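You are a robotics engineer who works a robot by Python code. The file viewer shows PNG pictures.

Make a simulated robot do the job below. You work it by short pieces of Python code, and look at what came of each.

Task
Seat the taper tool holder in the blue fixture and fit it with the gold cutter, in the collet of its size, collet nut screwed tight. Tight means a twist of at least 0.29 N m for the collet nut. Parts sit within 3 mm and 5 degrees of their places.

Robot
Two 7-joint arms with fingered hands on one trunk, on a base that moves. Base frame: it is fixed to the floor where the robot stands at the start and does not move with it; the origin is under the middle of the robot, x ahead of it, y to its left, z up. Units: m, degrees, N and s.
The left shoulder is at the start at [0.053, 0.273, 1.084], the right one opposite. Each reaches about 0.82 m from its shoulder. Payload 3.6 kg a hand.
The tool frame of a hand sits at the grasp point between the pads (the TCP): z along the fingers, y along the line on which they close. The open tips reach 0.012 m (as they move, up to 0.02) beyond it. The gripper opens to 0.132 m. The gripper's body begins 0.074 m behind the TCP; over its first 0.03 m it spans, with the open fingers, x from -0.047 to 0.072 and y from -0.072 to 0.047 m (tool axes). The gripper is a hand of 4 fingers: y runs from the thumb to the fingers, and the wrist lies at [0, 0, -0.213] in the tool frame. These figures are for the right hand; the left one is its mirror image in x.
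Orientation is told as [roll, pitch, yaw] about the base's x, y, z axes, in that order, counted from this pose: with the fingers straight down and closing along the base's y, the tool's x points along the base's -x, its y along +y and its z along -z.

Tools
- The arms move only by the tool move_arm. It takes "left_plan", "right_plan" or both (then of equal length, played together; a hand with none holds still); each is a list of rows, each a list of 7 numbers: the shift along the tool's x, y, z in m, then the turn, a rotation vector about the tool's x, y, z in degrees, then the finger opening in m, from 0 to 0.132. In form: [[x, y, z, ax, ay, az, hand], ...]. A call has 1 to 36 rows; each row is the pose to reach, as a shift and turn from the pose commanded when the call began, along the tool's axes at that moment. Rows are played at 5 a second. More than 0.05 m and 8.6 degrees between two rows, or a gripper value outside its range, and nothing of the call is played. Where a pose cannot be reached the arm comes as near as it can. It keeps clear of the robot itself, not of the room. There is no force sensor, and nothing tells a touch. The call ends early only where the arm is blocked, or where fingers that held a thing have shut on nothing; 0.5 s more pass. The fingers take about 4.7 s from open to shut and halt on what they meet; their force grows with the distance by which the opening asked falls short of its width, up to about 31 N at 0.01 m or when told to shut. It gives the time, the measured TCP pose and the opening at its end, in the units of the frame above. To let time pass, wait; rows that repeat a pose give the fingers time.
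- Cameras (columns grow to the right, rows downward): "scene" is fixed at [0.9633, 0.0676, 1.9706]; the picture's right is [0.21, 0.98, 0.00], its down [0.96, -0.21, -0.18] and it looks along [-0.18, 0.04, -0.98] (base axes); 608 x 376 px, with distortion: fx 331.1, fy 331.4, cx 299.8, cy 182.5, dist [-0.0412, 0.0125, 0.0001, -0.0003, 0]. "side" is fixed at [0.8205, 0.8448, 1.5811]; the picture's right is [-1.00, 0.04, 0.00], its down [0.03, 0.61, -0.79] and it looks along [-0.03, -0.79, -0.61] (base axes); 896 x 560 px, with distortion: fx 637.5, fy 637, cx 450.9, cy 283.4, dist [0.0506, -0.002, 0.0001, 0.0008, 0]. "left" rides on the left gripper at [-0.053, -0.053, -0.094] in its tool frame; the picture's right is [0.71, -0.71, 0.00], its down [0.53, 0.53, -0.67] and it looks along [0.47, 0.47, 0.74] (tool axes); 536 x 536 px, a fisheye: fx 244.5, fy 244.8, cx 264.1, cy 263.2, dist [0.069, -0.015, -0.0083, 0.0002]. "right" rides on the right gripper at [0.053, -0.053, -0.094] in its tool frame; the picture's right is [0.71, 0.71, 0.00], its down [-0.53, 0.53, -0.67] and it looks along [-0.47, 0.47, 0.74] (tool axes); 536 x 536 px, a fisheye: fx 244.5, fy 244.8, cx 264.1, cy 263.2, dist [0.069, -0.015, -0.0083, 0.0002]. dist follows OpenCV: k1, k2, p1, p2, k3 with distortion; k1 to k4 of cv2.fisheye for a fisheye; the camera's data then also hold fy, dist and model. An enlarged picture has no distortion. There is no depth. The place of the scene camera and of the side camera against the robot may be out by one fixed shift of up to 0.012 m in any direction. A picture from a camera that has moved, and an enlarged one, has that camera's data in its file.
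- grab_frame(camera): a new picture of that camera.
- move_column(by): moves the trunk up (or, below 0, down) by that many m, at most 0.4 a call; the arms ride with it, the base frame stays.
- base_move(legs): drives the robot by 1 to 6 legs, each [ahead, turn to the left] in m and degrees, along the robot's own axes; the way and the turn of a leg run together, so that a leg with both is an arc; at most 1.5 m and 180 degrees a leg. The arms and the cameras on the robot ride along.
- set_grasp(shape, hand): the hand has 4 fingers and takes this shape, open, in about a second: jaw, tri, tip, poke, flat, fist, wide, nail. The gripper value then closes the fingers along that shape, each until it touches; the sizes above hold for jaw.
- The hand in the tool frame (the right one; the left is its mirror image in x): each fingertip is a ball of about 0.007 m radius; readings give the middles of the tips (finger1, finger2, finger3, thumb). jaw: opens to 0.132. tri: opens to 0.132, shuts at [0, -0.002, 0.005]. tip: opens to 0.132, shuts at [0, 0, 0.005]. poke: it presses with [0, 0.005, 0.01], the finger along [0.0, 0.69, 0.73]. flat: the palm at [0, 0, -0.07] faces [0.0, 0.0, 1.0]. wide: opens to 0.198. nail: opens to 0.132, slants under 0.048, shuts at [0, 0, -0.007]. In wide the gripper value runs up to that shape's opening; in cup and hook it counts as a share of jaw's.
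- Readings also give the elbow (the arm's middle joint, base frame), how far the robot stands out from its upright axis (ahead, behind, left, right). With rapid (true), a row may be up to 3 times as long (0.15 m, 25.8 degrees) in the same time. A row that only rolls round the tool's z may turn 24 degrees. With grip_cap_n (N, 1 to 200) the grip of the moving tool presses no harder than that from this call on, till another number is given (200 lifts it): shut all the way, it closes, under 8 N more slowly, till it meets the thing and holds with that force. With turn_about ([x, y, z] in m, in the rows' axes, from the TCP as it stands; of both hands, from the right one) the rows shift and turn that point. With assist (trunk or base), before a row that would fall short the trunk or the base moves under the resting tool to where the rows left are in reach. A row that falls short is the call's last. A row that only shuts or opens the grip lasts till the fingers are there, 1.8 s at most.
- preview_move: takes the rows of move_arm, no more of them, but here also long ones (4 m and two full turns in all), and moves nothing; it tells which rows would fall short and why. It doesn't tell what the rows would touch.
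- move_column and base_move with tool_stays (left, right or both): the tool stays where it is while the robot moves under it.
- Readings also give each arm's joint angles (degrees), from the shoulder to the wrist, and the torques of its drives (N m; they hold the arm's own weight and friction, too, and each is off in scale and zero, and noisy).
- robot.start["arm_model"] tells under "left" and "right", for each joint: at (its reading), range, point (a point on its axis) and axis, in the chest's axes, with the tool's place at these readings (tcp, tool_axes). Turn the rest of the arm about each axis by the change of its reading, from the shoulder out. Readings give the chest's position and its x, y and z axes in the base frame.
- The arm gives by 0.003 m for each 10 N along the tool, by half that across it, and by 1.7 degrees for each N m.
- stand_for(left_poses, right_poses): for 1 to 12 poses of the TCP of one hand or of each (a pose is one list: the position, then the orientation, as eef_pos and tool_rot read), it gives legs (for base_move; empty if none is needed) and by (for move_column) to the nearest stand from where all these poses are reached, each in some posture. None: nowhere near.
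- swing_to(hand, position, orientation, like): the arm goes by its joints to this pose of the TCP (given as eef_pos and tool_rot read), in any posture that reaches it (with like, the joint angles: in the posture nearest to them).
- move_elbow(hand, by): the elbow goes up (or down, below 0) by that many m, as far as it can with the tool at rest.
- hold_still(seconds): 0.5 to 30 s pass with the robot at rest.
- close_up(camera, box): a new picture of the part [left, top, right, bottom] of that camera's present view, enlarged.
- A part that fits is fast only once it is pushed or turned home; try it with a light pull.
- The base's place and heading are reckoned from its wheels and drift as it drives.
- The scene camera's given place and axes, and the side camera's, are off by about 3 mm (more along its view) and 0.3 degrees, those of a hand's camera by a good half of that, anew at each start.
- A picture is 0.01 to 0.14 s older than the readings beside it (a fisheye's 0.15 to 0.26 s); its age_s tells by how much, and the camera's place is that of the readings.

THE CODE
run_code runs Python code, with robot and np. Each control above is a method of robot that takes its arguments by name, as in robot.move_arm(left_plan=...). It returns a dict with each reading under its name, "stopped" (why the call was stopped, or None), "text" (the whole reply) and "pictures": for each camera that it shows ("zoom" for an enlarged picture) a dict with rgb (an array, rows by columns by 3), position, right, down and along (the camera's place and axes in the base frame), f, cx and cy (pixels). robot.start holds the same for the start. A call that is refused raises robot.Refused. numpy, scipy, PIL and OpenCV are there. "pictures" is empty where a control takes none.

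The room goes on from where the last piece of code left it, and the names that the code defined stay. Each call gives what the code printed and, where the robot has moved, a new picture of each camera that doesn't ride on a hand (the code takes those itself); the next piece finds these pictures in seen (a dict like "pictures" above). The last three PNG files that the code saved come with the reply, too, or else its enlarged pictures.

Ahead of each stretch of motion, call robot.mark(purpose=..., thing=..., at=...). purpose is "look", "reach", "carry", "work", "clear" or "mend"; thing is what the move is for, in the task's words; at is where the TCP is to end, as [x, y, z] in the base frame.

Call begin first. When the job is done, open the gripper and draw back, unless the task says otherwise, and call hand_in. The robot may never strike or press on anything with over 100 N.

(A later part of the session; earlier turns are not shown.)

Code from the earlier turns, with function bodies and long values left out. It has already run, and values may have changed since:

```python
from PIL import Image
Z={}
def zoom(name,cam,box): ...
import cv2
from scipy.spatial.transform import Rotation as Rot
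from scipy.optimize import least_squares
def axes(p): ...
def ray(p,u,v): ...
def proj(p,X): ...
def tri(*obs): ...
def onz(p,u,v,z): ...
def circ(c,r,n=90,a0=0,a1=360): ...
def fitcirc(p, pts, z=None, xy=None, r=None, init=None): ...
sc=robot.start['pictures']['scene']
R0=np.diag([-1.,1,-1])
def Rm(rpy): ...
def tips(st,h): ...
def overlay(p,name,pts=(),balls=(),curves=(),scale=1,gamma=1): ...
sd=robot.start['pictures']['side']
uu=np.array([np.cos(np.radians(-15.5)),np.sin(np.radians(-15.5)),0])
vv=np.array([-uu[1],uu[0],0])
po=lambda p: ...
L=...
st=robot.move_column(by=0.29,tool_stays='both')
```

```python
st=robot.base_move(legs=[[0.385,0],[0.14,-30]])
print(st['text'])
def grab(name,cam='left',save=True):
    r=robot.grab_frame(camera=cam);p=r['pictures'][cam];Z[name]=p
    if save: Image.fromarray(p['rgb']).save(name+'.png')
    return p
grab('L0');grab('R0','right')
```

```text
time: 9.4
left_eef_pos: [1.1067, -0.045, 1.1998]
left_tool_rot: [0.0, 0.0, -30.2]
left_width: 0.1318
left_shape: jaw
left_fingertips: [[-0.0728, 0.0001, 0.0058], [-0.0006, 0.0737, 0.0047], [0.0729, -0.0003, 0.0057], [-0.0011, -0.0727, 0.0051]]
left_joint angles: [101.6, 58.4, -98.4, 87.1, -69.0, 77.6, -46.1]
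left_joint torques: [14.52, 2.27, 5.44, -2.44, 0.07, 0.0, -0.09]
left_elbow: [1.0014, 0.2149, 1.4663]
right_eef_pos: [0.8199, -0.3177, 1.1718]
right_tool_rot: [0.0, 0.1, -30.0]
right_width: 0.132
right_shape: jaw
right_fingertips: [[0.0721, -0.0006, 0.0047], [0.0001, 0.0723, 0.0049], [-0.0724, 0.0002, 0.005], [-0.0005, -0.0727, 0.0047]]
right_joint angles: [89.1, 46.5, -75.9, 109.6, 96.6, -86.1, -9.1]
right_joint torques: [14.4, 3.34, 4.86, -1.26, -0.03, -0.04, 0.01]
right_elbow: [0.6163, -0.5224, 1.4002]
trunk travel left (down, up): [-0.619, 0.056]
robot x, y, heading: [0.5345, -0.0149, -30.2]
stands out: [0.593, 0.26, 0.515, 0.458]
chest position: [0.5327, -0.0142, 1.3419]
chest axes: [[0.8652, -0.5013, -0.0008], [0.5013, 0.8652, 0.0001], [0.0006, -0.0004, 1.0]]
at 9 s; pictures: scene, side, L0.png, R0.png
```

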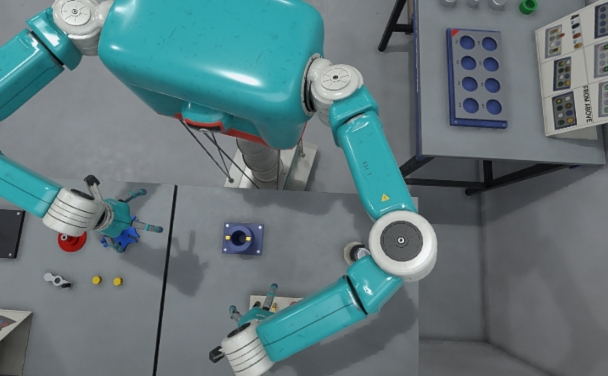

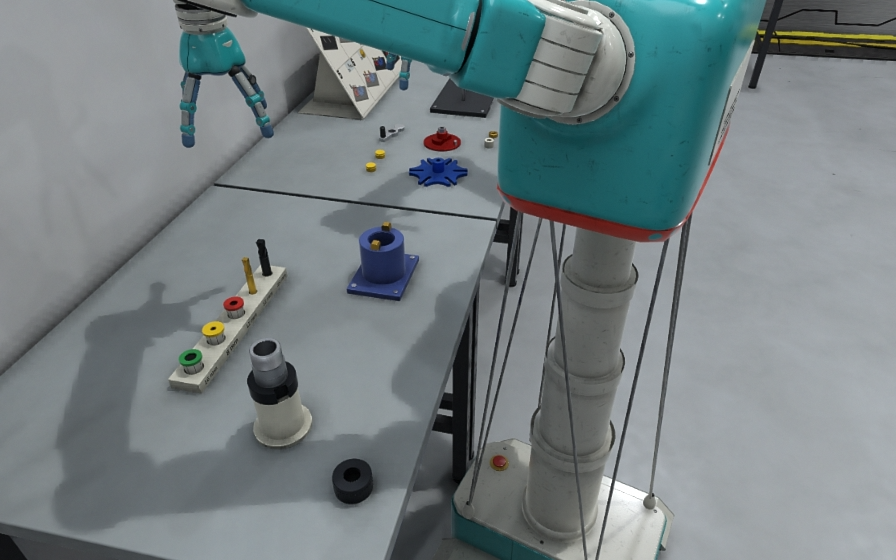

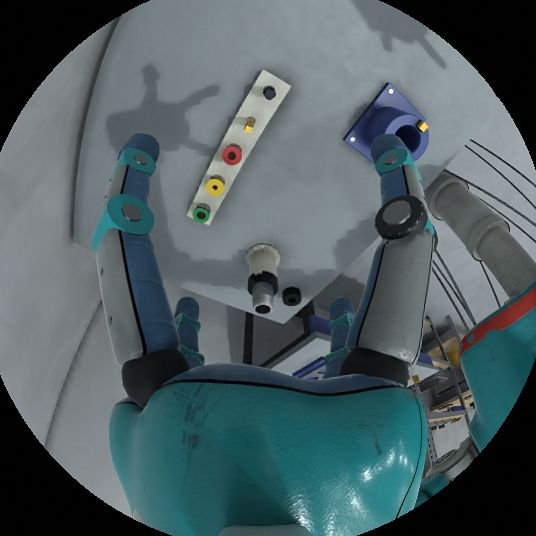

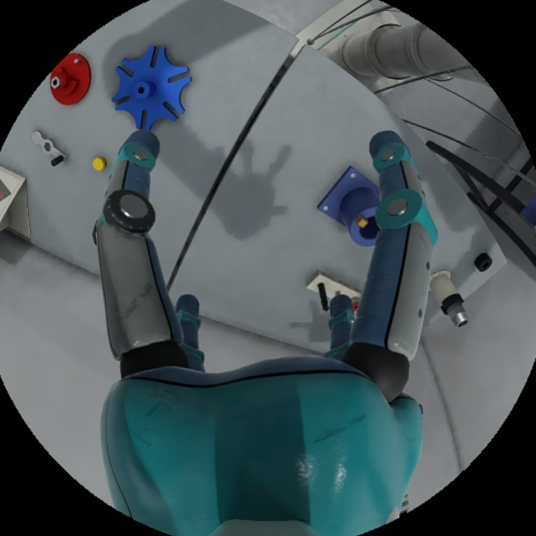

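```python
st0=st
zoom('L0_rack','left',[175,105,295,225])
zoom('L0_hn','left',[232,235,322,325])
zoom('L0_fix','left',[335,72,440,177])
```

```text
L0_rack (536, 536, 3) 884.6 394.9 675.4
L0_hn (536, 536, 3) 1414.9 189.4 166.2
L0_fix (536, 536, 3) 661.1 -194.1 782.6
at 9 s; pictures: L0_rack.png, L0_hn.png, L0_fix.png
```

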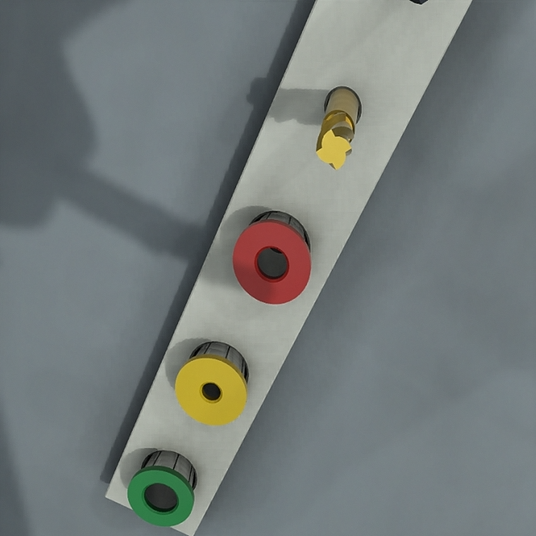

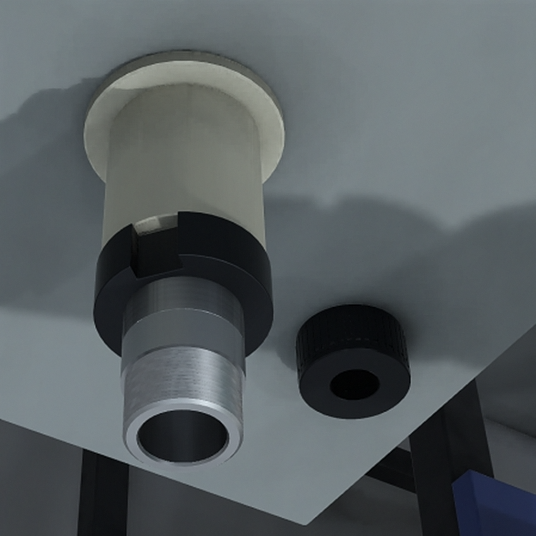

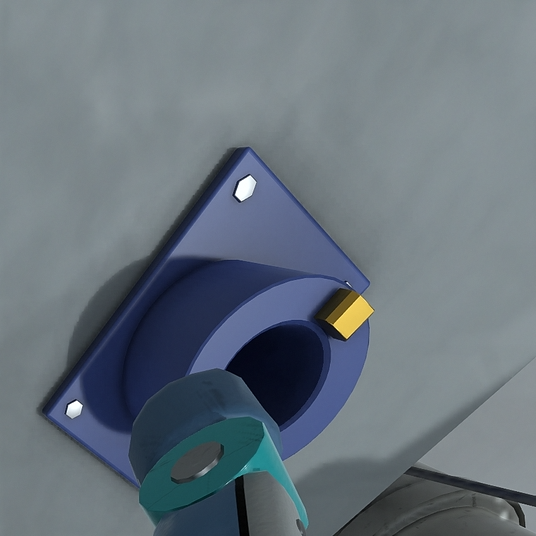

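```python
OBS=[]
def ob(pic,**kw):
    for k,(u,v) in kw.items(): OBS.append((pic,k,u,v))
ob('t_fix',F=(262,189),K1=(326,193),K2=(189,185),B1=(405,117),B2=(393,280),B3=(186,105),B4=(170.5,267.5))
ob('s_fix',F=(429,173),K1=(399,190),K2=(455,96),B1=(501,440),B2=(289,409),B3=(586,265))
ob('t_hold',H=(356.5,204));ob('s_hold',H=(376.5,85));ob('t_nut',N=(308,192.5));ob('s_nut',N=(438,222.5))
ob('t_rg',C=(438,193),G=(162,220),G0=(185.5,159));ob('s_rg',C=(362,396),G=(448,67),G0=(507,314))
ob('t_rack',Y=(399,193),Gr=(516,200));ob('s_rack',Y=(392.5,332),Gr=(321,423))
ob('L0_rack',C=(272,263.5),Y=(211.5,391.5),Gr=(161,497),G=(334,149),G0=(343,106))
ob('L0_hn',H=(182.5,437.5),N=(355,384.5))
ob('L0_fix',B4=(245.5,188),B2=(74.5,409),K2=(352,314.5))
def camid(pic): return {'t':'scene','s':'side','L':'left','R':'right'}[pic[0]]
def adj(p,e):
    A=axes(p);q=dict(p);q['position']=np.array(p['position'])+A@e[:3];B=A@Rot.from_rotvec(e[3:]).as_matrix()
    q['right'],q['down'],q['along']=B.T;return q
def world(p,w):
    q=dict(p);Rz=Rot.from_rotvec([0,0,w[3]]).as_matrix();c=np.array([1,0,0.])
    q['position']=Rz@(np.array(p['position'])-c)+c+w[:3]
    for k in('right','down','along'):q[k]=Rz@np.array(p[k])
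    return q
CAL={}
def cal(p,cid,K=None):
    K=K or CAL
    q=adj(p,K[cid])
    return world(q,K['w']) if cid in('scene','side') else q
def BA(show=True):
    lm=sorted({o[1] for o in OBS});views=sorted({o[0].split('_')[0] for o in OBS if o[0][0] in 'LR'})
    X0=[tri(*[(Z[o[0]],o[2],o[3]) for o in OBS if o[1]==l])[0] for l in lm]
    def un(x):
        K=dict(scene=x[:6],side=x[6:12],left=x[12:18],right=x[18:24],w=x[24:28])
        V={v:x[28+6*i:34+6*i] for i,v in enumerate(views)};n=28+6*len(views)
        return K,V,dict(zip(lm,x[n:].reshape(-1,3)))
    def res(x,rep=False):
        K,V,L=un(x);r=[];cache={}
        for pic,l,u,v in OBS:
            if pic not in cache:
                q=cal(Z[pic],camid(pic),K)
                if pic[0] in 'LR': q=adj(q,V[pic.split('_')[0]])
                cache[pic]=q
            q=cache[pic];e=(proj(q,L[l])[0]-[u,v])*((L[l]-q['position'])@q['along'])/q['f']
            if rep and np.abs(e).max()>.0004: print('  res',pic,l,e*1000)
            r+=list(e/.0003)
        for c in('scene','side'): r+=list(K[c]/np.array([.003,.003,.005,.005,.005,.005]))
        for c in('left','right'): r+=list(K[c]/np.array([.0015,.0015,.0025,.003,.003,.003]))
        r+=list(K['w']/np.array([.02,.02,.007,.03]))
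        for v in V.values(): r+=list(v/np.array([.0003]*3+[.001]*3))
        return np.array(r)
    s=least_squares(res,np.r_[np.zeros(28+6*len(views)),np.ravel(X0)],x_scale=.001)
    K,V,L=un(s.x);CAL.update(K);res(s.x,True)
    if show:
        for k,v in K.items():print(k,v*1000)
        for k,v in L.items():print(k,v)
    return L
LM=BA()
```

```text
scene [ 0.0645 -1.0815 -0.5034 -0.5999 -1.0486  1.0493]
side [-0.9401  0.2242  1.0063  0.525  -0.6696 -3.4166]
left [-0.0083 -0.0158 -0.0615 -0.9775 -0.3501 -0.3966]
right [-0. -0.  0.  0. -0.  0.]
w [-2.6384  4.1847 -0.1284 -5.5997]
B1 [ 0.8796 -0.0457  0.8738]
B2 [ 0.9549 -0.0667  0.8739]
B3 [ 0.8502 -0.1495  0.8742]
B4 [ 0.9256 -0.1708  0.8751]
C [1.1449 0.0113 0.9031]
F [ 0.9025 -0.1083  0.9444]
G [ 1.1286 -0.0465  0.951 ]
G0 [ 1.1286 -0.047   0.8794]
Gr [1.1804 0.137  0.9027]
H [1.0324 0.2417 1.0134]
K1 [ 0.911  -0.0782  0.9577]
K2 [ 0.894  -0.1382  0.9568]
N [0.9252 0.3462 0.8868]
Y [1.1624 0.0742 0.9032]
at 9 s; pictures: none, as the robot has not moved
```

```python
CMD=dict(p=np.array(st['left_eef_pos']),R=Rm(st['left_tool_rot']),w=0.132)
def brief(s):
    print('t',s['time'],'stopped',s['stopped'],'pos',s['left_eef_pos'],'rot',s['left_tool_rot'],'w',s['left_width'],'| cmd',CMD['p'],'err mm',(np.array(s['left_eef_pos'])-CMD['p'])*1000)
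    print('  tips',s['left_fingertips']);print('  q',s['left_joint angles'],'tau',s['left_joint torques'],'elbow',s['left_elbow'],'chest',s['chest position'],s['robot x, y, heading'])
def torows(P):
    return [[*map(float,CMD['R'].T@(p-CMD['p'])),*map(float,Rot.from_matrix(CMD['R'].T@R).as_rotvec(degrees=True)),float(w)] for p,R,w in P]
def play(P,quiet=False,**kw):
    global st
    st=robot.move_arm(left_plan=torows(P),**kw)
    if st['stopped']:
        print(st['text'][:600]);CMD.update(p=np.array(st['left_eef_pos']),R=Rm(st['left_tool_rot']),w=P[-1][2])
    else: CMD.update(p=np.array(P[-1][0],float),R=P[-1][1],w=P[-1][2])
    if not quiet: brief(st)
    return st
def path(pts,yaw=None,w=None,v=0.15,n=None,rad=0.04,R=None,span=(0,1),wspan=(0,1)):
    W=[CMD['p']]+[np.array(p,float) for p in pts];D=[W[0]]
    for i in range(1,len(W)-1):
        a,b=W[i-1]-W[i],W[i+1]-W[i];la,lb=np.linalg.norm(a),np.linalg.norm(b)
        A=W[i]+a/la*min(rad,la*(1 if i==1 else .5));B=W[i]+b/lb*min(rad,lb*(1 if i==len(W)-2 else .5))
        D+=[(1-t)**2*A+2*t*(1-t)*W[i]+t*t*B for t in np.linspace(0,1,15)]
    D=np.array(D+[W[-1]]);s=np.r_[0,np.cumsum(np.linalg.norm(np.diff(D,axis=0),axis=1))]
    R1=R if R is not None else (CMD['R'] if yaw is None else Rm([0,0,yaw]));rv=Rot.from_matrix(CMD['R'].T@R1).as_rotvec()
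    w=CMD['w'] if w is None else w
    if n is None: n=int(max(2,np.ceil(s[-1]/(v*.2)*1.25),np.ceil(np.degrees(np.linalg.norm(rv))/(span[1]-span[0])/8*1.25)))
    t=np.arange(1,n+1)/n;a=.2
    f=np.where(t<a,t*t/(2*a),np.where(t>1-a,1-a-(1-t)**2/(2*a),t-a/2))/(1-a)
    g=lambda x,sp:np.clip((x-sp[0])/(sp[1]-sp[0]),0,1)
    return [(np.array([np.interp(x*s[-1],s,D[:,k]) for k in range(3)]),CMD['R']@Rot.from_rotvec(rv*g(x,span)).as_matrix(),CMD['w']+(w-CMD['w'])*g(tt,wspan)) for x,tt in zip(f,t)]
Hp=LM['H']
P=path([[Hp[0],Hp[1],1.075],[Hp[0],Hp[1],1.035]],yaw=-10.7,w=0.068,v=.18)
pv=robot.preview_move(left_plan=torows(P));print(len(P),pv['text']);print(pv.keys())
F=LM['F']
tour=[([Hp[0],Hp[1],.982],-10.7),([Hp[0],Hp[1],1.09],-10.7),([F[0],F[1],1.09],-61),([F[0],F[1],.985],-61),([F[0],F[1],1.06],-61),([1.145,.011,.95],-61),([1.145,.011,.9],-61),([1.129,-.047,.93],-61),([F[0],F[1],1.12],-61),([.925,.346,1.1],0),([.925,.346,.878],60),([.925,.346,1.1],60),([F[0],F[1],1.1],120),([F[0],F[1],1.02],120)]
print(robot.preview_move(left_plan=torows([(np.array(p),Rm([0,0,y]),.06) for p,y in tour]))['text'])
```

```text
13 every row is in reach
left fingertips at the last pose, as now bent (base frame): [[1.104, 0.227, 1.031], [1.046, 0.313, 1.031], [0.961, 0.254, 1.031], [1.019, 0.169, 1.031]]
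dict_keys(['stopped', 'text', 'every row is in reach', 'left fingertips at the last pose, as now bent (base frame)', 'pictures'])
left hand would fall short: row 10, 11, 13, 14 (row 10: joint 3, 4 at its end (1 is at the shoulder); short by 0.246 m and 32.0 degrees; another posture of the arm reaches the last pose; with assist the robot looks for a place from which the rows are in reach)
left fingertips at the last pose, as now bent (base frame): [[0.867, -0.046, 1.016], [0.84, -0.146, 1.016], [0.94, -0.173, 1.016], [0.966, -0.073, 1.016]]
at 9 s; pictures: scene, side
```

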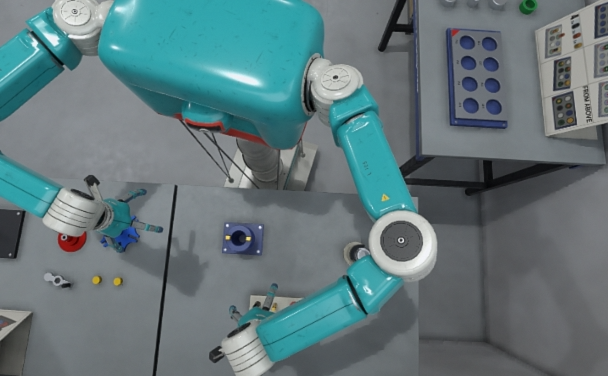

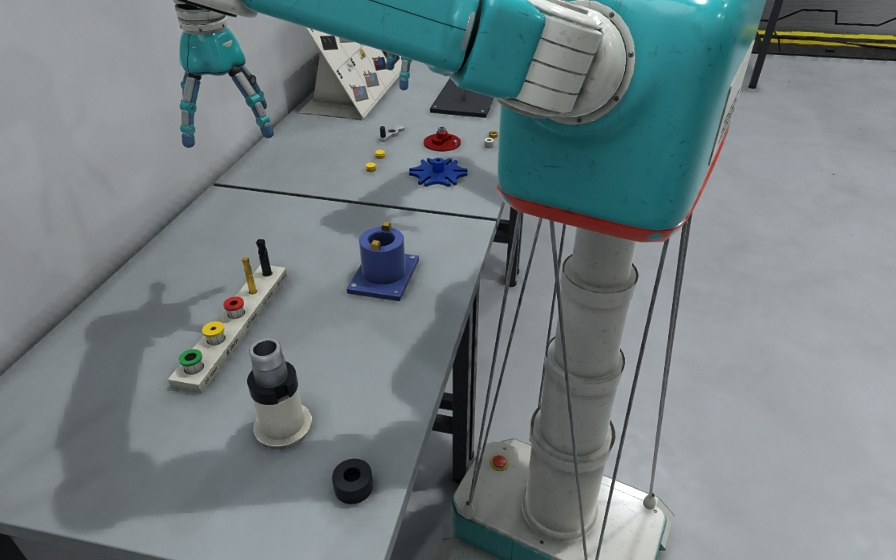

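```python
def pv(tour): print(robot.preview_move(left_plan=torows([(np.array(p),Rm([0,0,y]),.06) for p,y in tour]))['text'].split('\n')[0])
pv([([.925,.346,1.0],0),([.925,.346,.878],0)])
pv([([.925,.346,1.1],0)])
pv([([F[0],F[1],1.12],-61),([.925,.346,1.0],0),([.925,.346,.878],0)])
pv([([F[0],F[1],1.12],-61),([.98,.1,1.1],-30),([.925,.346,1.0],0),([.925,.346,.878],0)])
pv([([F[0],F[1],1.12],-61),([.92,.1,1.0],-30),([.925,.346,.92],0),([.925,.346,.878],0)])
AM=robot.start['arm_model']['left']
def fk(q,s=None):
    s=s or st
    R=np.eye(3);t=np.zeros(3);pts=[]
    for i in range(7):
        a=np.array(AM['axis'][i]);a/=np.linalg.norm(a);p=np.array(AM['point'][i]);pts.append(R@p+t)
        Ri=Rot.from_rotvec(a*np.radians(q[i]-AM['at'][i])).as_matrix();t=R@(p-Ri@p)+t;R=R@Ri
    A=np.array(s['chest axes']).T;c=np.array(s['chest position'])
    return A@(R@np.array(AM['tcp'])+t)+c,A@R@np.array(AM['tool_axes']).T,np.array(pts)@A.T+c
print(fk(st['left_joint angles']))
def ik(p,R,q0):
    lo,hi=np.array(AM['range']).T
    def r(q):
        a,B,_=fk(q);return np.r_[(a-p)*1000,Rot.from_matrix(R.T@B).as_rotvec(degrees=True)*5,(q-q0)*.01]
    s=least_squares(r,np.clip(q0,lo+.1,hi-.1),bounds=(lo,hi));return s.x,np.linalg.norm(s.fun[:6])
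q=np.array(st['left_joint angles'])
for p,y in tour[:9]+[([.98,.1,1.1],-30),([.915,.2,1.1],-30)]+tour[9:]:
    q,e=ik(np.array(p),Rm([0,0,y]),q);print(np.array(p),y,q.round(),round(e,2),fk(q)[2][3])
```

```text
every row is in reach
every row is in reach
every row is in reach
every row is in reach
every row is in reach
(array([ 1.1057, -0.0454,  1.2013]), array([[-0.8655,  0.5009,  0.001 ],
       [ 0.5009,  0.8654, -0.0007],
       [-0.0011, -0.0001, -1.    ]]), array([[ 0.6565,  0.162 ,  1.3433],
       [ 0.7042,  0.2048,  1.3664],
       [ 0.7912,  0.2176,  1.3982],
       [ 1.001 ,  0.2198,  1.4655],
       [ 1.0527,  0.1387,  1.4561],
       [ 1.1055, -0.0452,  1.4142],
       [ 1.1056, -0.0452,  1.3592]]))
[1.0324 0.2417 0.982 ] -10.7 [  75.   93. -117.  116.  -99.   44.  -32.] 0.0 [0.9358 0.4139 1.4066]
[1.0324 0.2417 1.09  ] -10.7 [  85.  106. -109.  124.  -88.   61.  -39.] 0.0 [0.8857 0.4494 1.4413]
[ 0.9025 -0.1083  1.09  ] -61 [ 95.  42. -97. 114. -87.  66. -32.] 0.0 [1.0057 0.1364 1.4181]
[ 0.9025 -0.1083  0.985 ] -61 [  85.   35. -104.  107. -100.   59.  -30.] 0.0 [1.0053 0.1166 1.3485]
[ 0.9025 -0.1083  1.06  ] -61 [ 92.  40. -99. 113. -91.  64. -31.] 0.0 [1.0074 0.1309 1.3978]
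[1.145 0.011 0.95 ] -61 [ 72.  50. -99.  72. -84.  58. -86.] 0.0 [1.0155 0.2205 1.3151]
[1.145 0.011 0.9  ] -61 [ 67.  45. -99.  64. -85.  54. -89.] 0.0 [1.0091 0.2044 1.28  ]
[ 1.129 -0.047  0.93 ] -61 [ 72.  40. -98.  65. -84.  58. -83.] 0.0 [1.0098 0.1696 1.2935]
[ 0.9025 -0.1083  1.12  ] -61 [ 96.  44. -93. 115. -84.  70. -33.] 0.0 [1.0057 0.145  1.4278]
[0.98 0.1  1.1 ] -30 [  88.   84. -102.  132.  -91.   65.  -27.] 0.0 [0.9667 0.3625 1.4342]
[0.915 0.2   1.1  ] -30 [ 122.  104. -147.  144.  -98.   60.  -36.] 15.98 [0.8852 0.4421 1.4606]
[0.925 0.346 1.1  ] 0 [ 104.  143. -127.  138.  -98.   75.  -46.] 0.0 [0.705  0.5171 1.391 ]
[0.925 0.346 0.878] 60 [  40.   94. -110.  117. -135.   26.   59.] 0.01 [0.9028 0.4528 1.359 ]
[0.925 0.346 1.1  ] 60 [ 54. 134. -93. 140. -88.  49.  16.] 0.0 [0.7519 0.4815 1.5012]
[ 0.9025 -0.1083  1.1   ] 120 [ 89.  43. -88. 114. -90.  74. 149.] 0.01 [1.0119 0.1482 1.3904]
[ 0.9025 -0.1083  1.02  ] 120 [  82.   38.  -94.  110. -100.   69.  150.] 0.0 [1.0105 0.1377 1.3406]
at 9 s; pictures: scene, side
```

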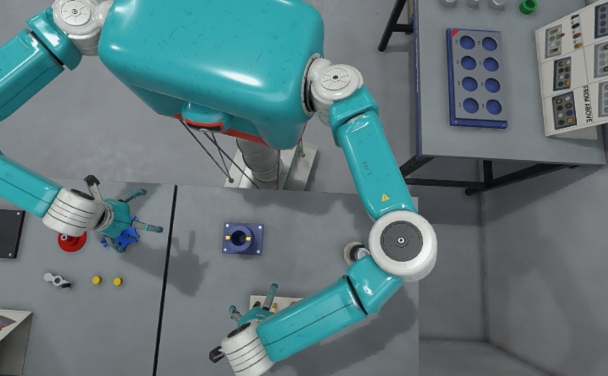

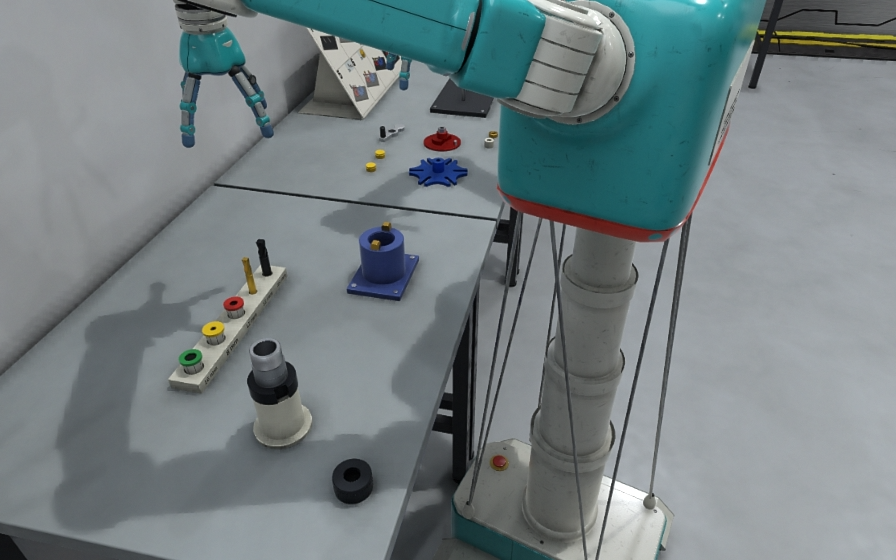

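```python
robot.mark(purpose='reach',thing='taper tool holder',at=[float(Hp[0]),float(Hp[1]),0.982])
play(P)
grab('L1')
def zat(name,cam,X,half):
    p=robot.grab_frame(camera=cam)['pictures'][cam];u,v=proj(cal(p,cam),X)[0];h,w=p['rgb'].shape[:2]
    hy=half*h/w
    return zoom(name,cam,[int(max(0,u-half)),int(max(0,v-hy)),int(min(w,u+half)),int(min(h,v+hy))])
zat('L1_h','left',Hp-[0,0,.02],70)
zat('s_1','side',Hp,100)
```

```text
t 12.9 stopped None pos [1.03, 0.2414, 1.0369] rot [0.0, 0.2, -10.7] w 0.0675 | cmd [1.0324 0.2417 1.035 ] err mm [-2.433  -0.3144  1.9   ]
  tips [[-0.0406, -0.0001, 0.0052], [-0.0001, 0.0403, 0.005], [0.0398, 0.0006, 0.0048], [-0.0002, -0.0404, 0.0052]]
  q [83.9, 100.1, -117.0, 121.9, -93.8, 51.9, -35.5] tau [6.99, 2.37, 4.53, 0.05, 0.14, 0.07, -0.08] elbow [0.9095, 0.4302, 1.4298] chest [0.5345, -0.014, 1.3415] [0.5344, -0.0149, -30.2]
L1_h (536, 536, 3) 843.8 280.2 496.3
s_1 (563, 896, 3) 2877.9 1285.5 -7.3
at 13 s; pictures: scene, side, L1.png, L1_h.png, s_1.png
```

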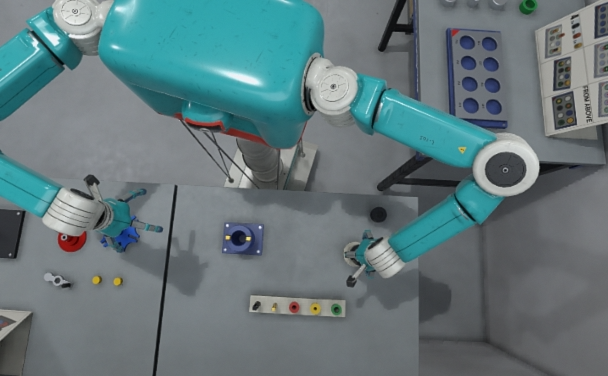

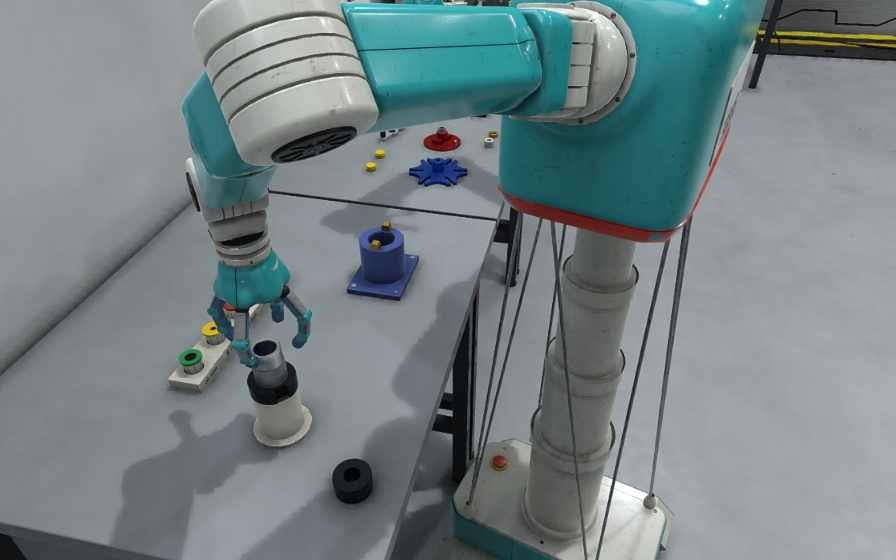

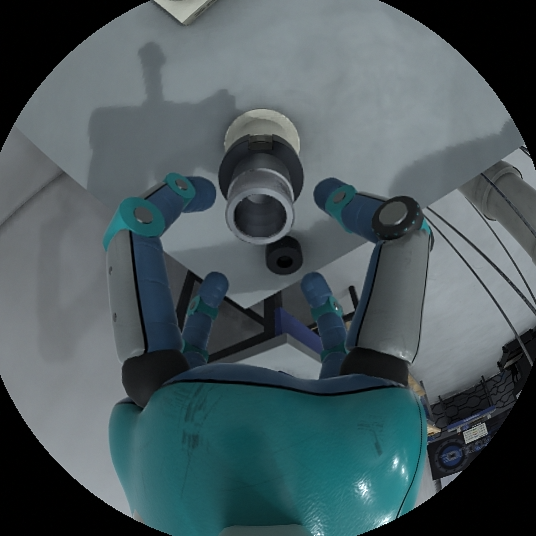

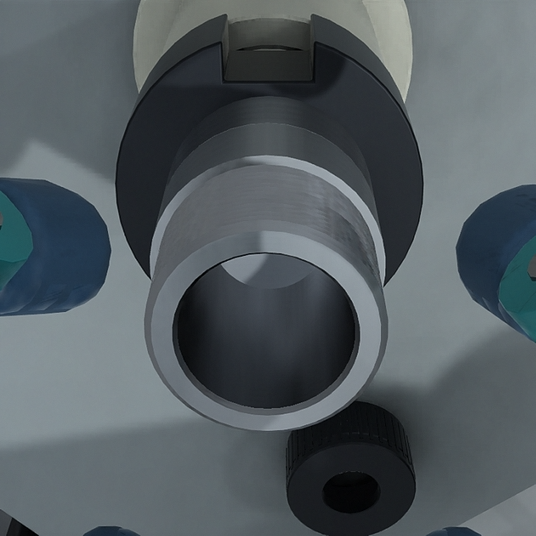

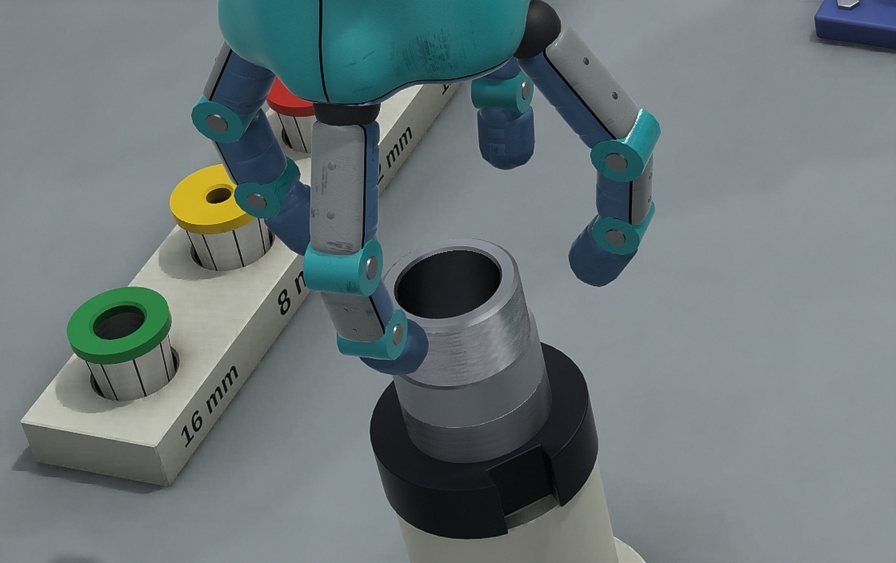

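```python
from scipy.ndimage import map_coordinates, gaussian_filter
def cen(p,pts,z):
    Q=np.array([onz(p,u,v,z)[:2] for u,v in pts]);A=np.c_[2*Q,np.ones(len(Q))];s=np.linalg.lstsq(A,(Q**2).sum(1),rcond=None)[0]
    c=np.array([s[0],s[1],z]);return c,np.sqrt(s[2]+s[0]**2+s[1]**2)
def refine(p,c,r,arcs=((0,360),),band=.0008,name=None,gamma=.6):
    im=np.stack([gaussian_filter((p['rgb'][...,k]/255.)**gamma,1.) for k in range(3)],-1);c=np.array(c,float)
    for it in range(3):
        Q=[]
        for a in np.concatenate([np.radians(np.arange(a0,a1,3)) for a0,a1 in arcs]):
            rr=r+np.linspace(-band,band,33);X=np.c_[c[0]+rr*np.cos(a),c[1]+rr*np.sin(a),np.full(33,c[2])];uv=proj(p,X)
            if uv.min()<1 or uv[:,0].max()>im.shape[1]-2 or uv[:,1].max()>im.shape[0]-2: continue
            g=np.linalg.norm([np.gradient(map_coordinates(im[...,k],[uv[:,1],uv[:,0]],order=1)) for k in range(3)],axis=0)
            Q.append(X[g.argmax(),:2])
        Q=np.array(Q);s=least_squares(lambda x:(np.linalg.norm(Q-x[:2],axis=1)-x[2])*1e3,[c[0],c[1],r],loss='cauchy',f_scale=.1)
        c[:2]=s.x[:2];r=s.x[2];band*=.7
    if name: overlay(p,name,pts=[c],curves=[circ(c,r,60)],gamma=.7,scale=1.5)
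    return c,r,float(np.median(abs(s.fun)))
p=cal(Z['L1_h'],'left')
c,r=cen(p,[(173,330),(360,330),(266,252),(266,409)],Hp[2]);c,r,e=refine(p,c,r,band=.0004,name='o1');print(c,r,e);ob('L1_h',H=proj(p,c)[0])
c,r=cen(p,[(116,185),(423,185),(140,105),(400,105),(145,272),(395,272)],.9615);print(refine(p,c,r,band=.0005))
c,r=cen(p,[(323,492),(380,492),(351,472),(351,513)],.8868);c,r,e=refine(p,c,r);print(c,r,e);ob('L1_h',N=proj(p,c)[0])
a,b=onz(p,222,42,.9615),onz(p,315,42,.9615);print(a,b,np.linalg.norm(a-b))
for n,cid in(('t_hold','scene'),('s_hold','side')):
    print(refine(cal(Z[n],cid),Hp,.015))
LM=BA()
```

```text
[1.0344 0.2397 1.0134] 0.014528816411983432 0.06471133133428494
(array([1.0344, 0.2396, 0.9615]), np.float64(0.031789496374028794), 0.06450964383494795)
[0.927  0.3451 0.8868] 0.011088692083319359 0.15399326385767165
[1.0584 0.2192 0.9615] [1.0442 0.2096 0.9615] 0.017090743307998483
(array([1.0323, 0.2414, 1.0134]), np.float64(0.015015341058304679), 0.047308891881012866)
(array([1.0327, 0.2419, 1.0134]), np.float64(0.014185901615735193), 0.11355167054862783)
scene [ 0.9171 -1.3483  1.3357 -0.9068 -0.3403  0.8702]
side [-1.2179 -0.4661  2.8351  1.4925 -1.2933 -2.613 ]
left [-0.6511  0.4796  0.76    0.2189 -2.2908  1.2124]
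right [ 0. -0.  0. -0.  0. -0.]
w [-0.6348  2.4238 -2.6292 -8.6984]
B1 [ 0.8821 -0.0448  0.8756]
B2 [ 0.9568 -0.0659  0.8757]
B3 [ 0.8525 -0.1478  0.8761]
B4 [ 0.9274 -0.1693  0.8769]
C [1.146  0.0111 0.9049]
F [ 0.9046 -0.1071  0.9458]
G [ 1.1295 -0.0463  0.9526]
G0 [ 1.1296 -0.0468  0.8813]
Gr [1.1817 0.136  0.9044]
H [1.0348 0.2405 1.0141]
K1 [ 0.9131 -0.0772  0.9589]
K2 [ 0.896  -0.1368  0.9582]
N [0.9286 0.345  0.8882]
Y [1.1636 0.0736 0.9049]
at 13 s; pictures: o1.png
```

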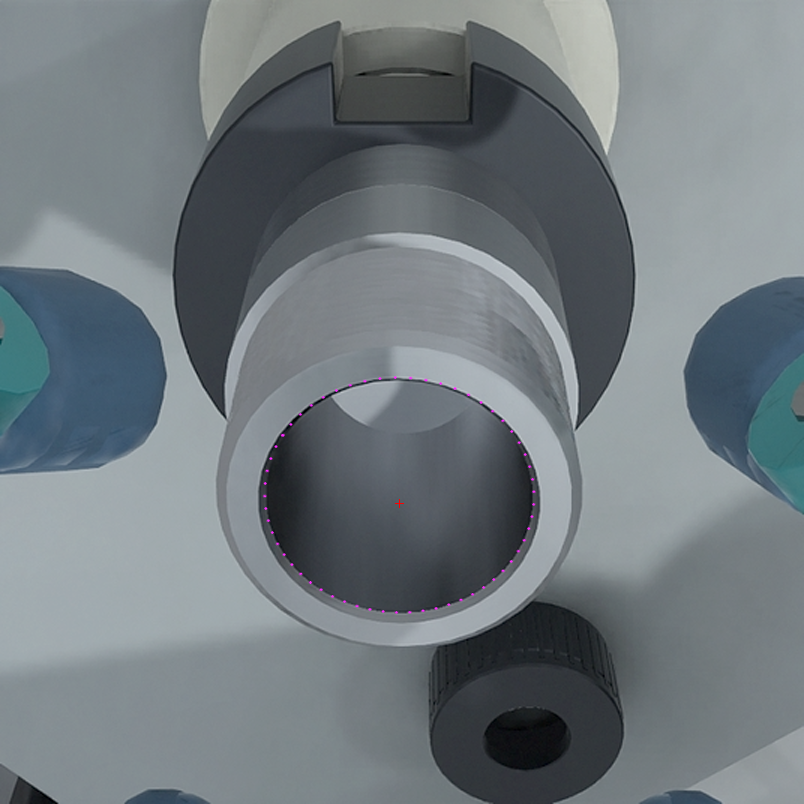

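```python
def camrel(p,s):
    R=Rm(s['left_tool_rot']);return R.T@(p['position']-np.array(s['left_eef_pos'])),R.T@axes(p)
for p,s in((robot.start['pictures']['left'],robot.start),(Z['L0'],st0),(Z['L1'],st),(Z['L1_h'],st)):
    a,b=camrel(p,s);print(a,b.T.ravel(), 'fk-read',(fk(s['left_joint angles'],s)[0]-s['left_eef_pos'])*1000)
r=robot.grab_frame(camera='left');print(r['text'])
overlay(cal(Z['L1'],'left'),'o1',balls=[(t,.007) for t in tips(st,'left')],scale=2)
overlay(cal(Z['s_1'],'side'),'o2',balls=[(t,.007) for t in tips(st,'left')])
```

```text
[-0.053  -0.0526 -0.0962] [ 0.7075 -0.7067  0.0001  0.5256  0.5261 -0.6685  0.4724  0.4731  0.7437] fk-read [-0.2624  0.4272  3.5027]
[-0.0531 -0.0535 -0.0947] [ 0.7058 -0.7084  0.0002  0.5267  0.5246 -0.6689  0.4737  0.4722  0.7433] fk-read [-0.9531 -0.3565  1.4693]
[-0.0536 -0.0538 -0.0958] [ 0.71   -0.7042  0.0018  0.525   0.5277 -0.6678  0.4693  0.4751  0.7444] fk-read [-0.059  -0.2233  1.8237]
[-0.0536 -0.0538 -0.0958] [ 0.71   -0.7042  0.0018  0.525   0.5277 -0.6678  0.4693  0.4751  0.7444] fk-read [-0.059  -0.2233  1.8237]
taken
at 13 s; pictures: o1.png, o2.png
```

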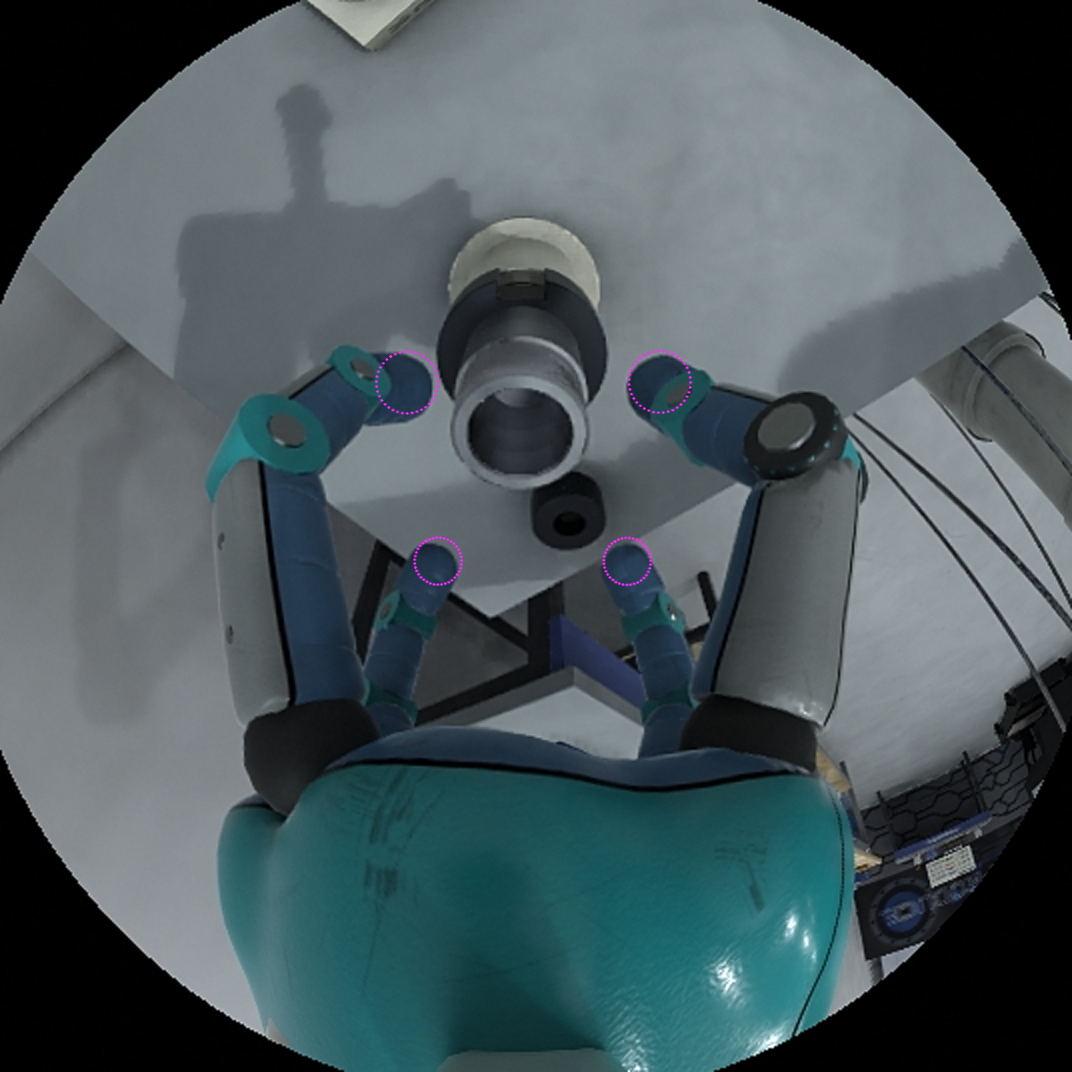

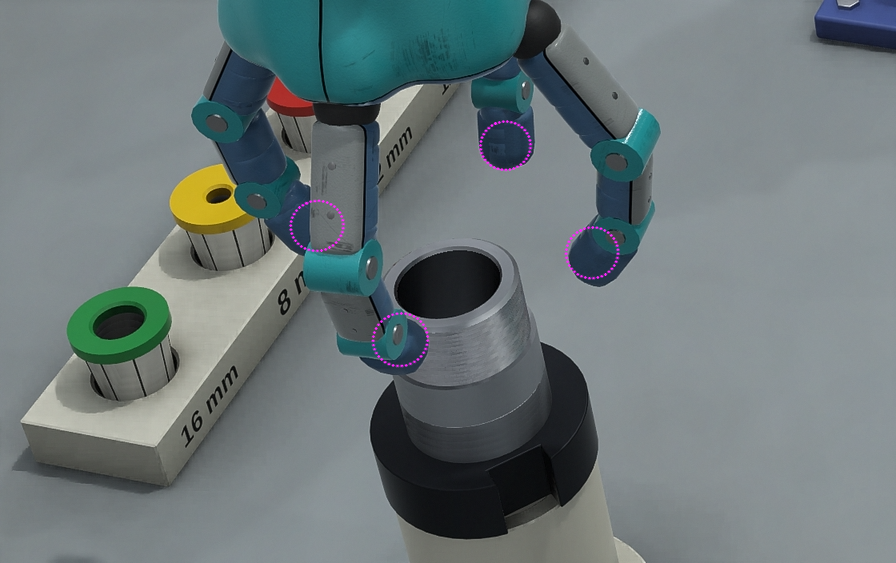

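```python
def sync(p=None):
    R=Rm(st['left_tool_rot']);p=p or robot.grab_frame(camera='left')['pictures']['left']
    a=np.array(st['left_eef_pos']);b=p['position']-R@np.array([-.0532,-.0532,-.095])
    print('sync',a,b,'d',((a+b)/2-CMD['p'])*1000);CMD['p']=(a+b)/2
sync()
T=[1.0344,0.2402,0.983]
P=path([[T[0],T[1],1.02],T],w=0.054,v=.08,rad=.02)
P+=[(P[-1][0],P[-1][1],0.028)]*2
play(P)
grab('L2',save=False)
zoom('L2_h','left',[164,150,364,350])
zat('s_2','side',Hp-[0,0,.03],100)
```

```text
sync [1.03   0.2414 1.0369] [1.0303 0.2407 1.0377] d [-2.2946 -0.6574  2.2931]
t 15.3 stopped None pos [1.0367, 0.2383, 0.9812] rot [-0.1, 0.2, -10.8] w 0.0411 | cmd [1.0344 0.2402 0.983 ] err mm [ 2.3 -1.9 -1.8]
  tips [[-0.0241, 0.0004, 0.0042], [-0.0004, 0.0216, 0.0029], [0.0238, 0.0005, 0.0035], [0.0, -0.0248, 0.0037]]
  q [76.5, 92.3, -118.2, 115.9, -98.0, 43.4, -32.2] tau [6.88, 4.79, 3.79, -0.83, -0.4, 0.38, 0.01] elbow [0.9368, 0.4096, 1.4113] chest [0.5345, -0.0142, 1.3415] [0.5345, -0.0149, -30.2]
L2_h (536, 536, 3) 586.8 268.1 306.2
s_2 (563, 896, 3) 2876.1 1258.1 -87.6
at 15 s; pictures: scene, side, L2_h.png, s_2.png
```

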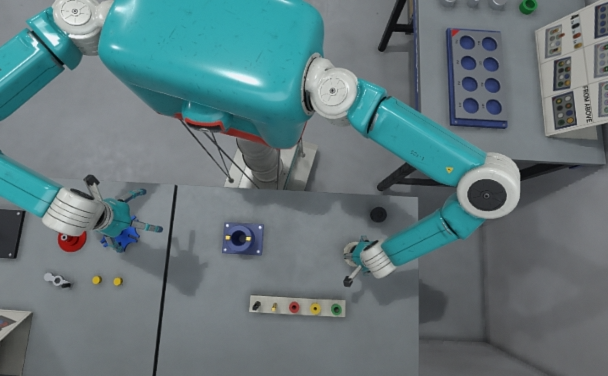

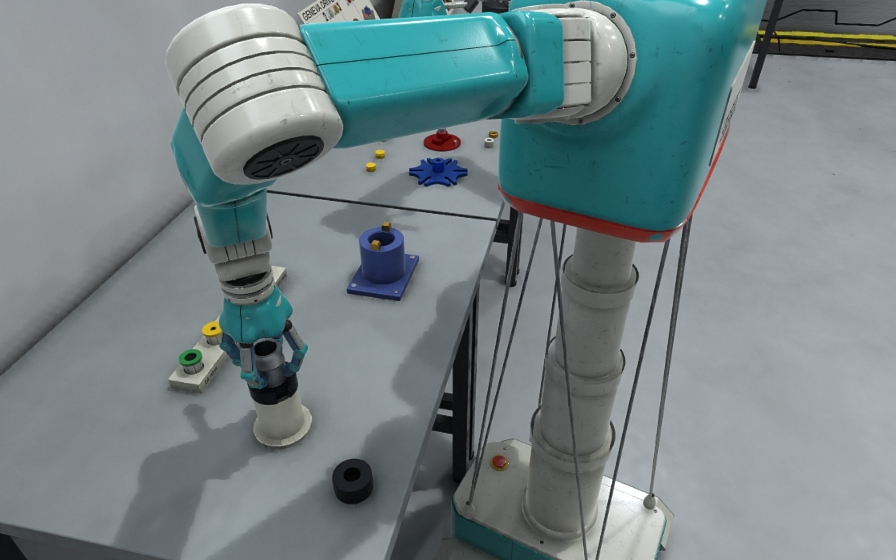

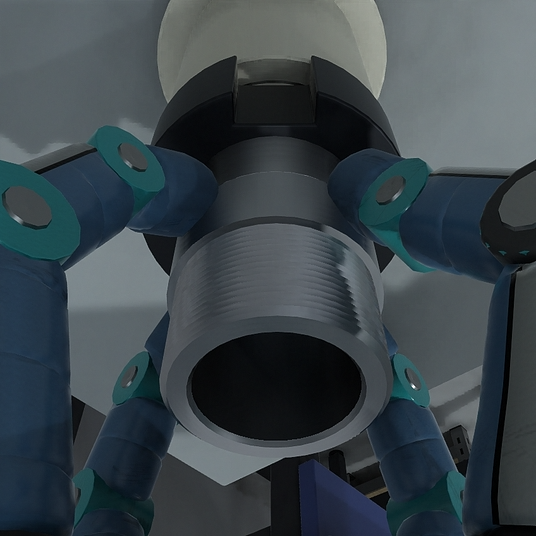

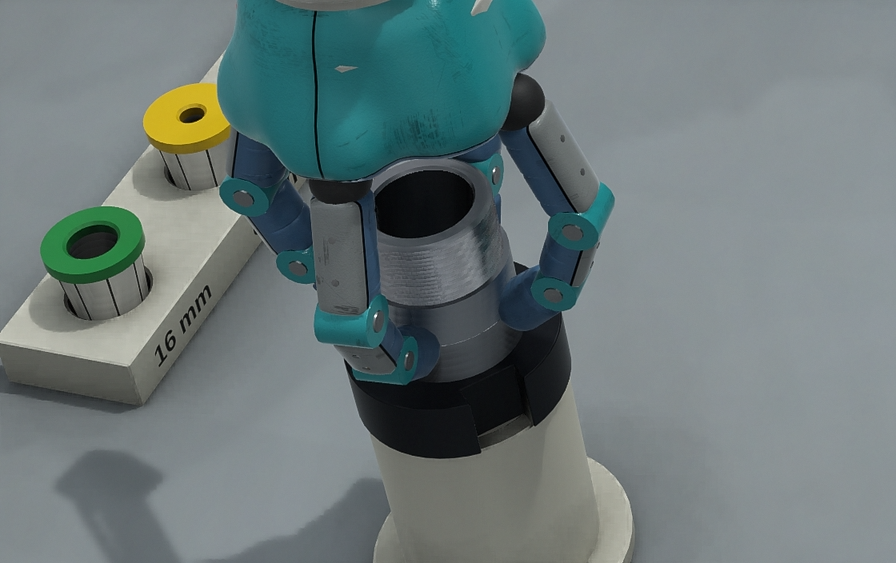

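```python
CMD['p']=CMD['p']+np.array([2.2946,.6574,-2.2931])/1000
robot.mark(purpose='carry',thing='taper tool holder',at=[0.9046,-0.107,0.985])
play(path([[1.0355,0.2412,1.0],[1.0355,0.2412,1.085]],v=.09,rad=.01))
grab('L3',save=False)
zoom('L3_h','left',[164,150,364,350])
zat('s_3','side',[1.035,.24,1.01],130)
```

```text
time: 17.1
left_eef_pos: [1.0344, 0.24, 1.0808]
left_tool_rot: [0.0, 0.2, -10.8]
left_width: 0.0269
left_shape: jaw
left_fingertips: [[-0.0116, 0.0001, 0.0011], [0.0007, 0.0109, 0.001], [0.0108, 0.0007, 0.0008], [-0.0003, -0.0139, 0.0016]]
left_joint angles: [85.9, 104.8, -110.6, 123.6, -88.8, 59.8, -38.9]
left_joint torques: [6.38, 2.38, 4.85, -0.82, 0.12, 0.09, -0.07]
left_elbow: [0.8915, 0.4465, 1.4395]
right_eef_pos: [0.8221, -0.319, 1.1716]
right_tool_rot: [-0.1, 0.1, -30.1]
right_width: 0.132
right_shape: jaw
right_fingertips: [[0.0721, -0.0006, 0.0047], [0.0001, 0.0723, 0.0049], [-0.072
t 17.1 stopped stopped in row 8 (left hand): the held thing left the tool; the commanded pose is now the measured one pos [1.0344, 0.24, 1.0808] rot [0.0, 0.2, -10.8] w 0.0269 | cmd [1.0344 0.24   1.0808] err mm [0. 0. 0.]
  tips [[-0.0116, 0.0001, 0.0011], [0.0007, 0.0109, 0.001], [0.0108, 0.0007, 0.0008], [-0.0003, -0.0139, 0.0016]]
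  q [85.9, 104.8, -110.6, 123.6, -88.8, 59.8, -38.9] tau [6.38, 2.38, 4.85, -0.82, 0.12, 0.09, -0.07] elbow [0.8915, 0.4465, 1.4395] chest [0.5347, -0.0142, 1.3415] [0.5345, -0.0149, -30.2]
L3_h (536, 536, 3) 586.8 268.1 306.2
s_3 (563, 896, 3) 2207.4 1085.4 53.2
at 17 s; pictures: scene, side, L3_h.png, s_3.png
```

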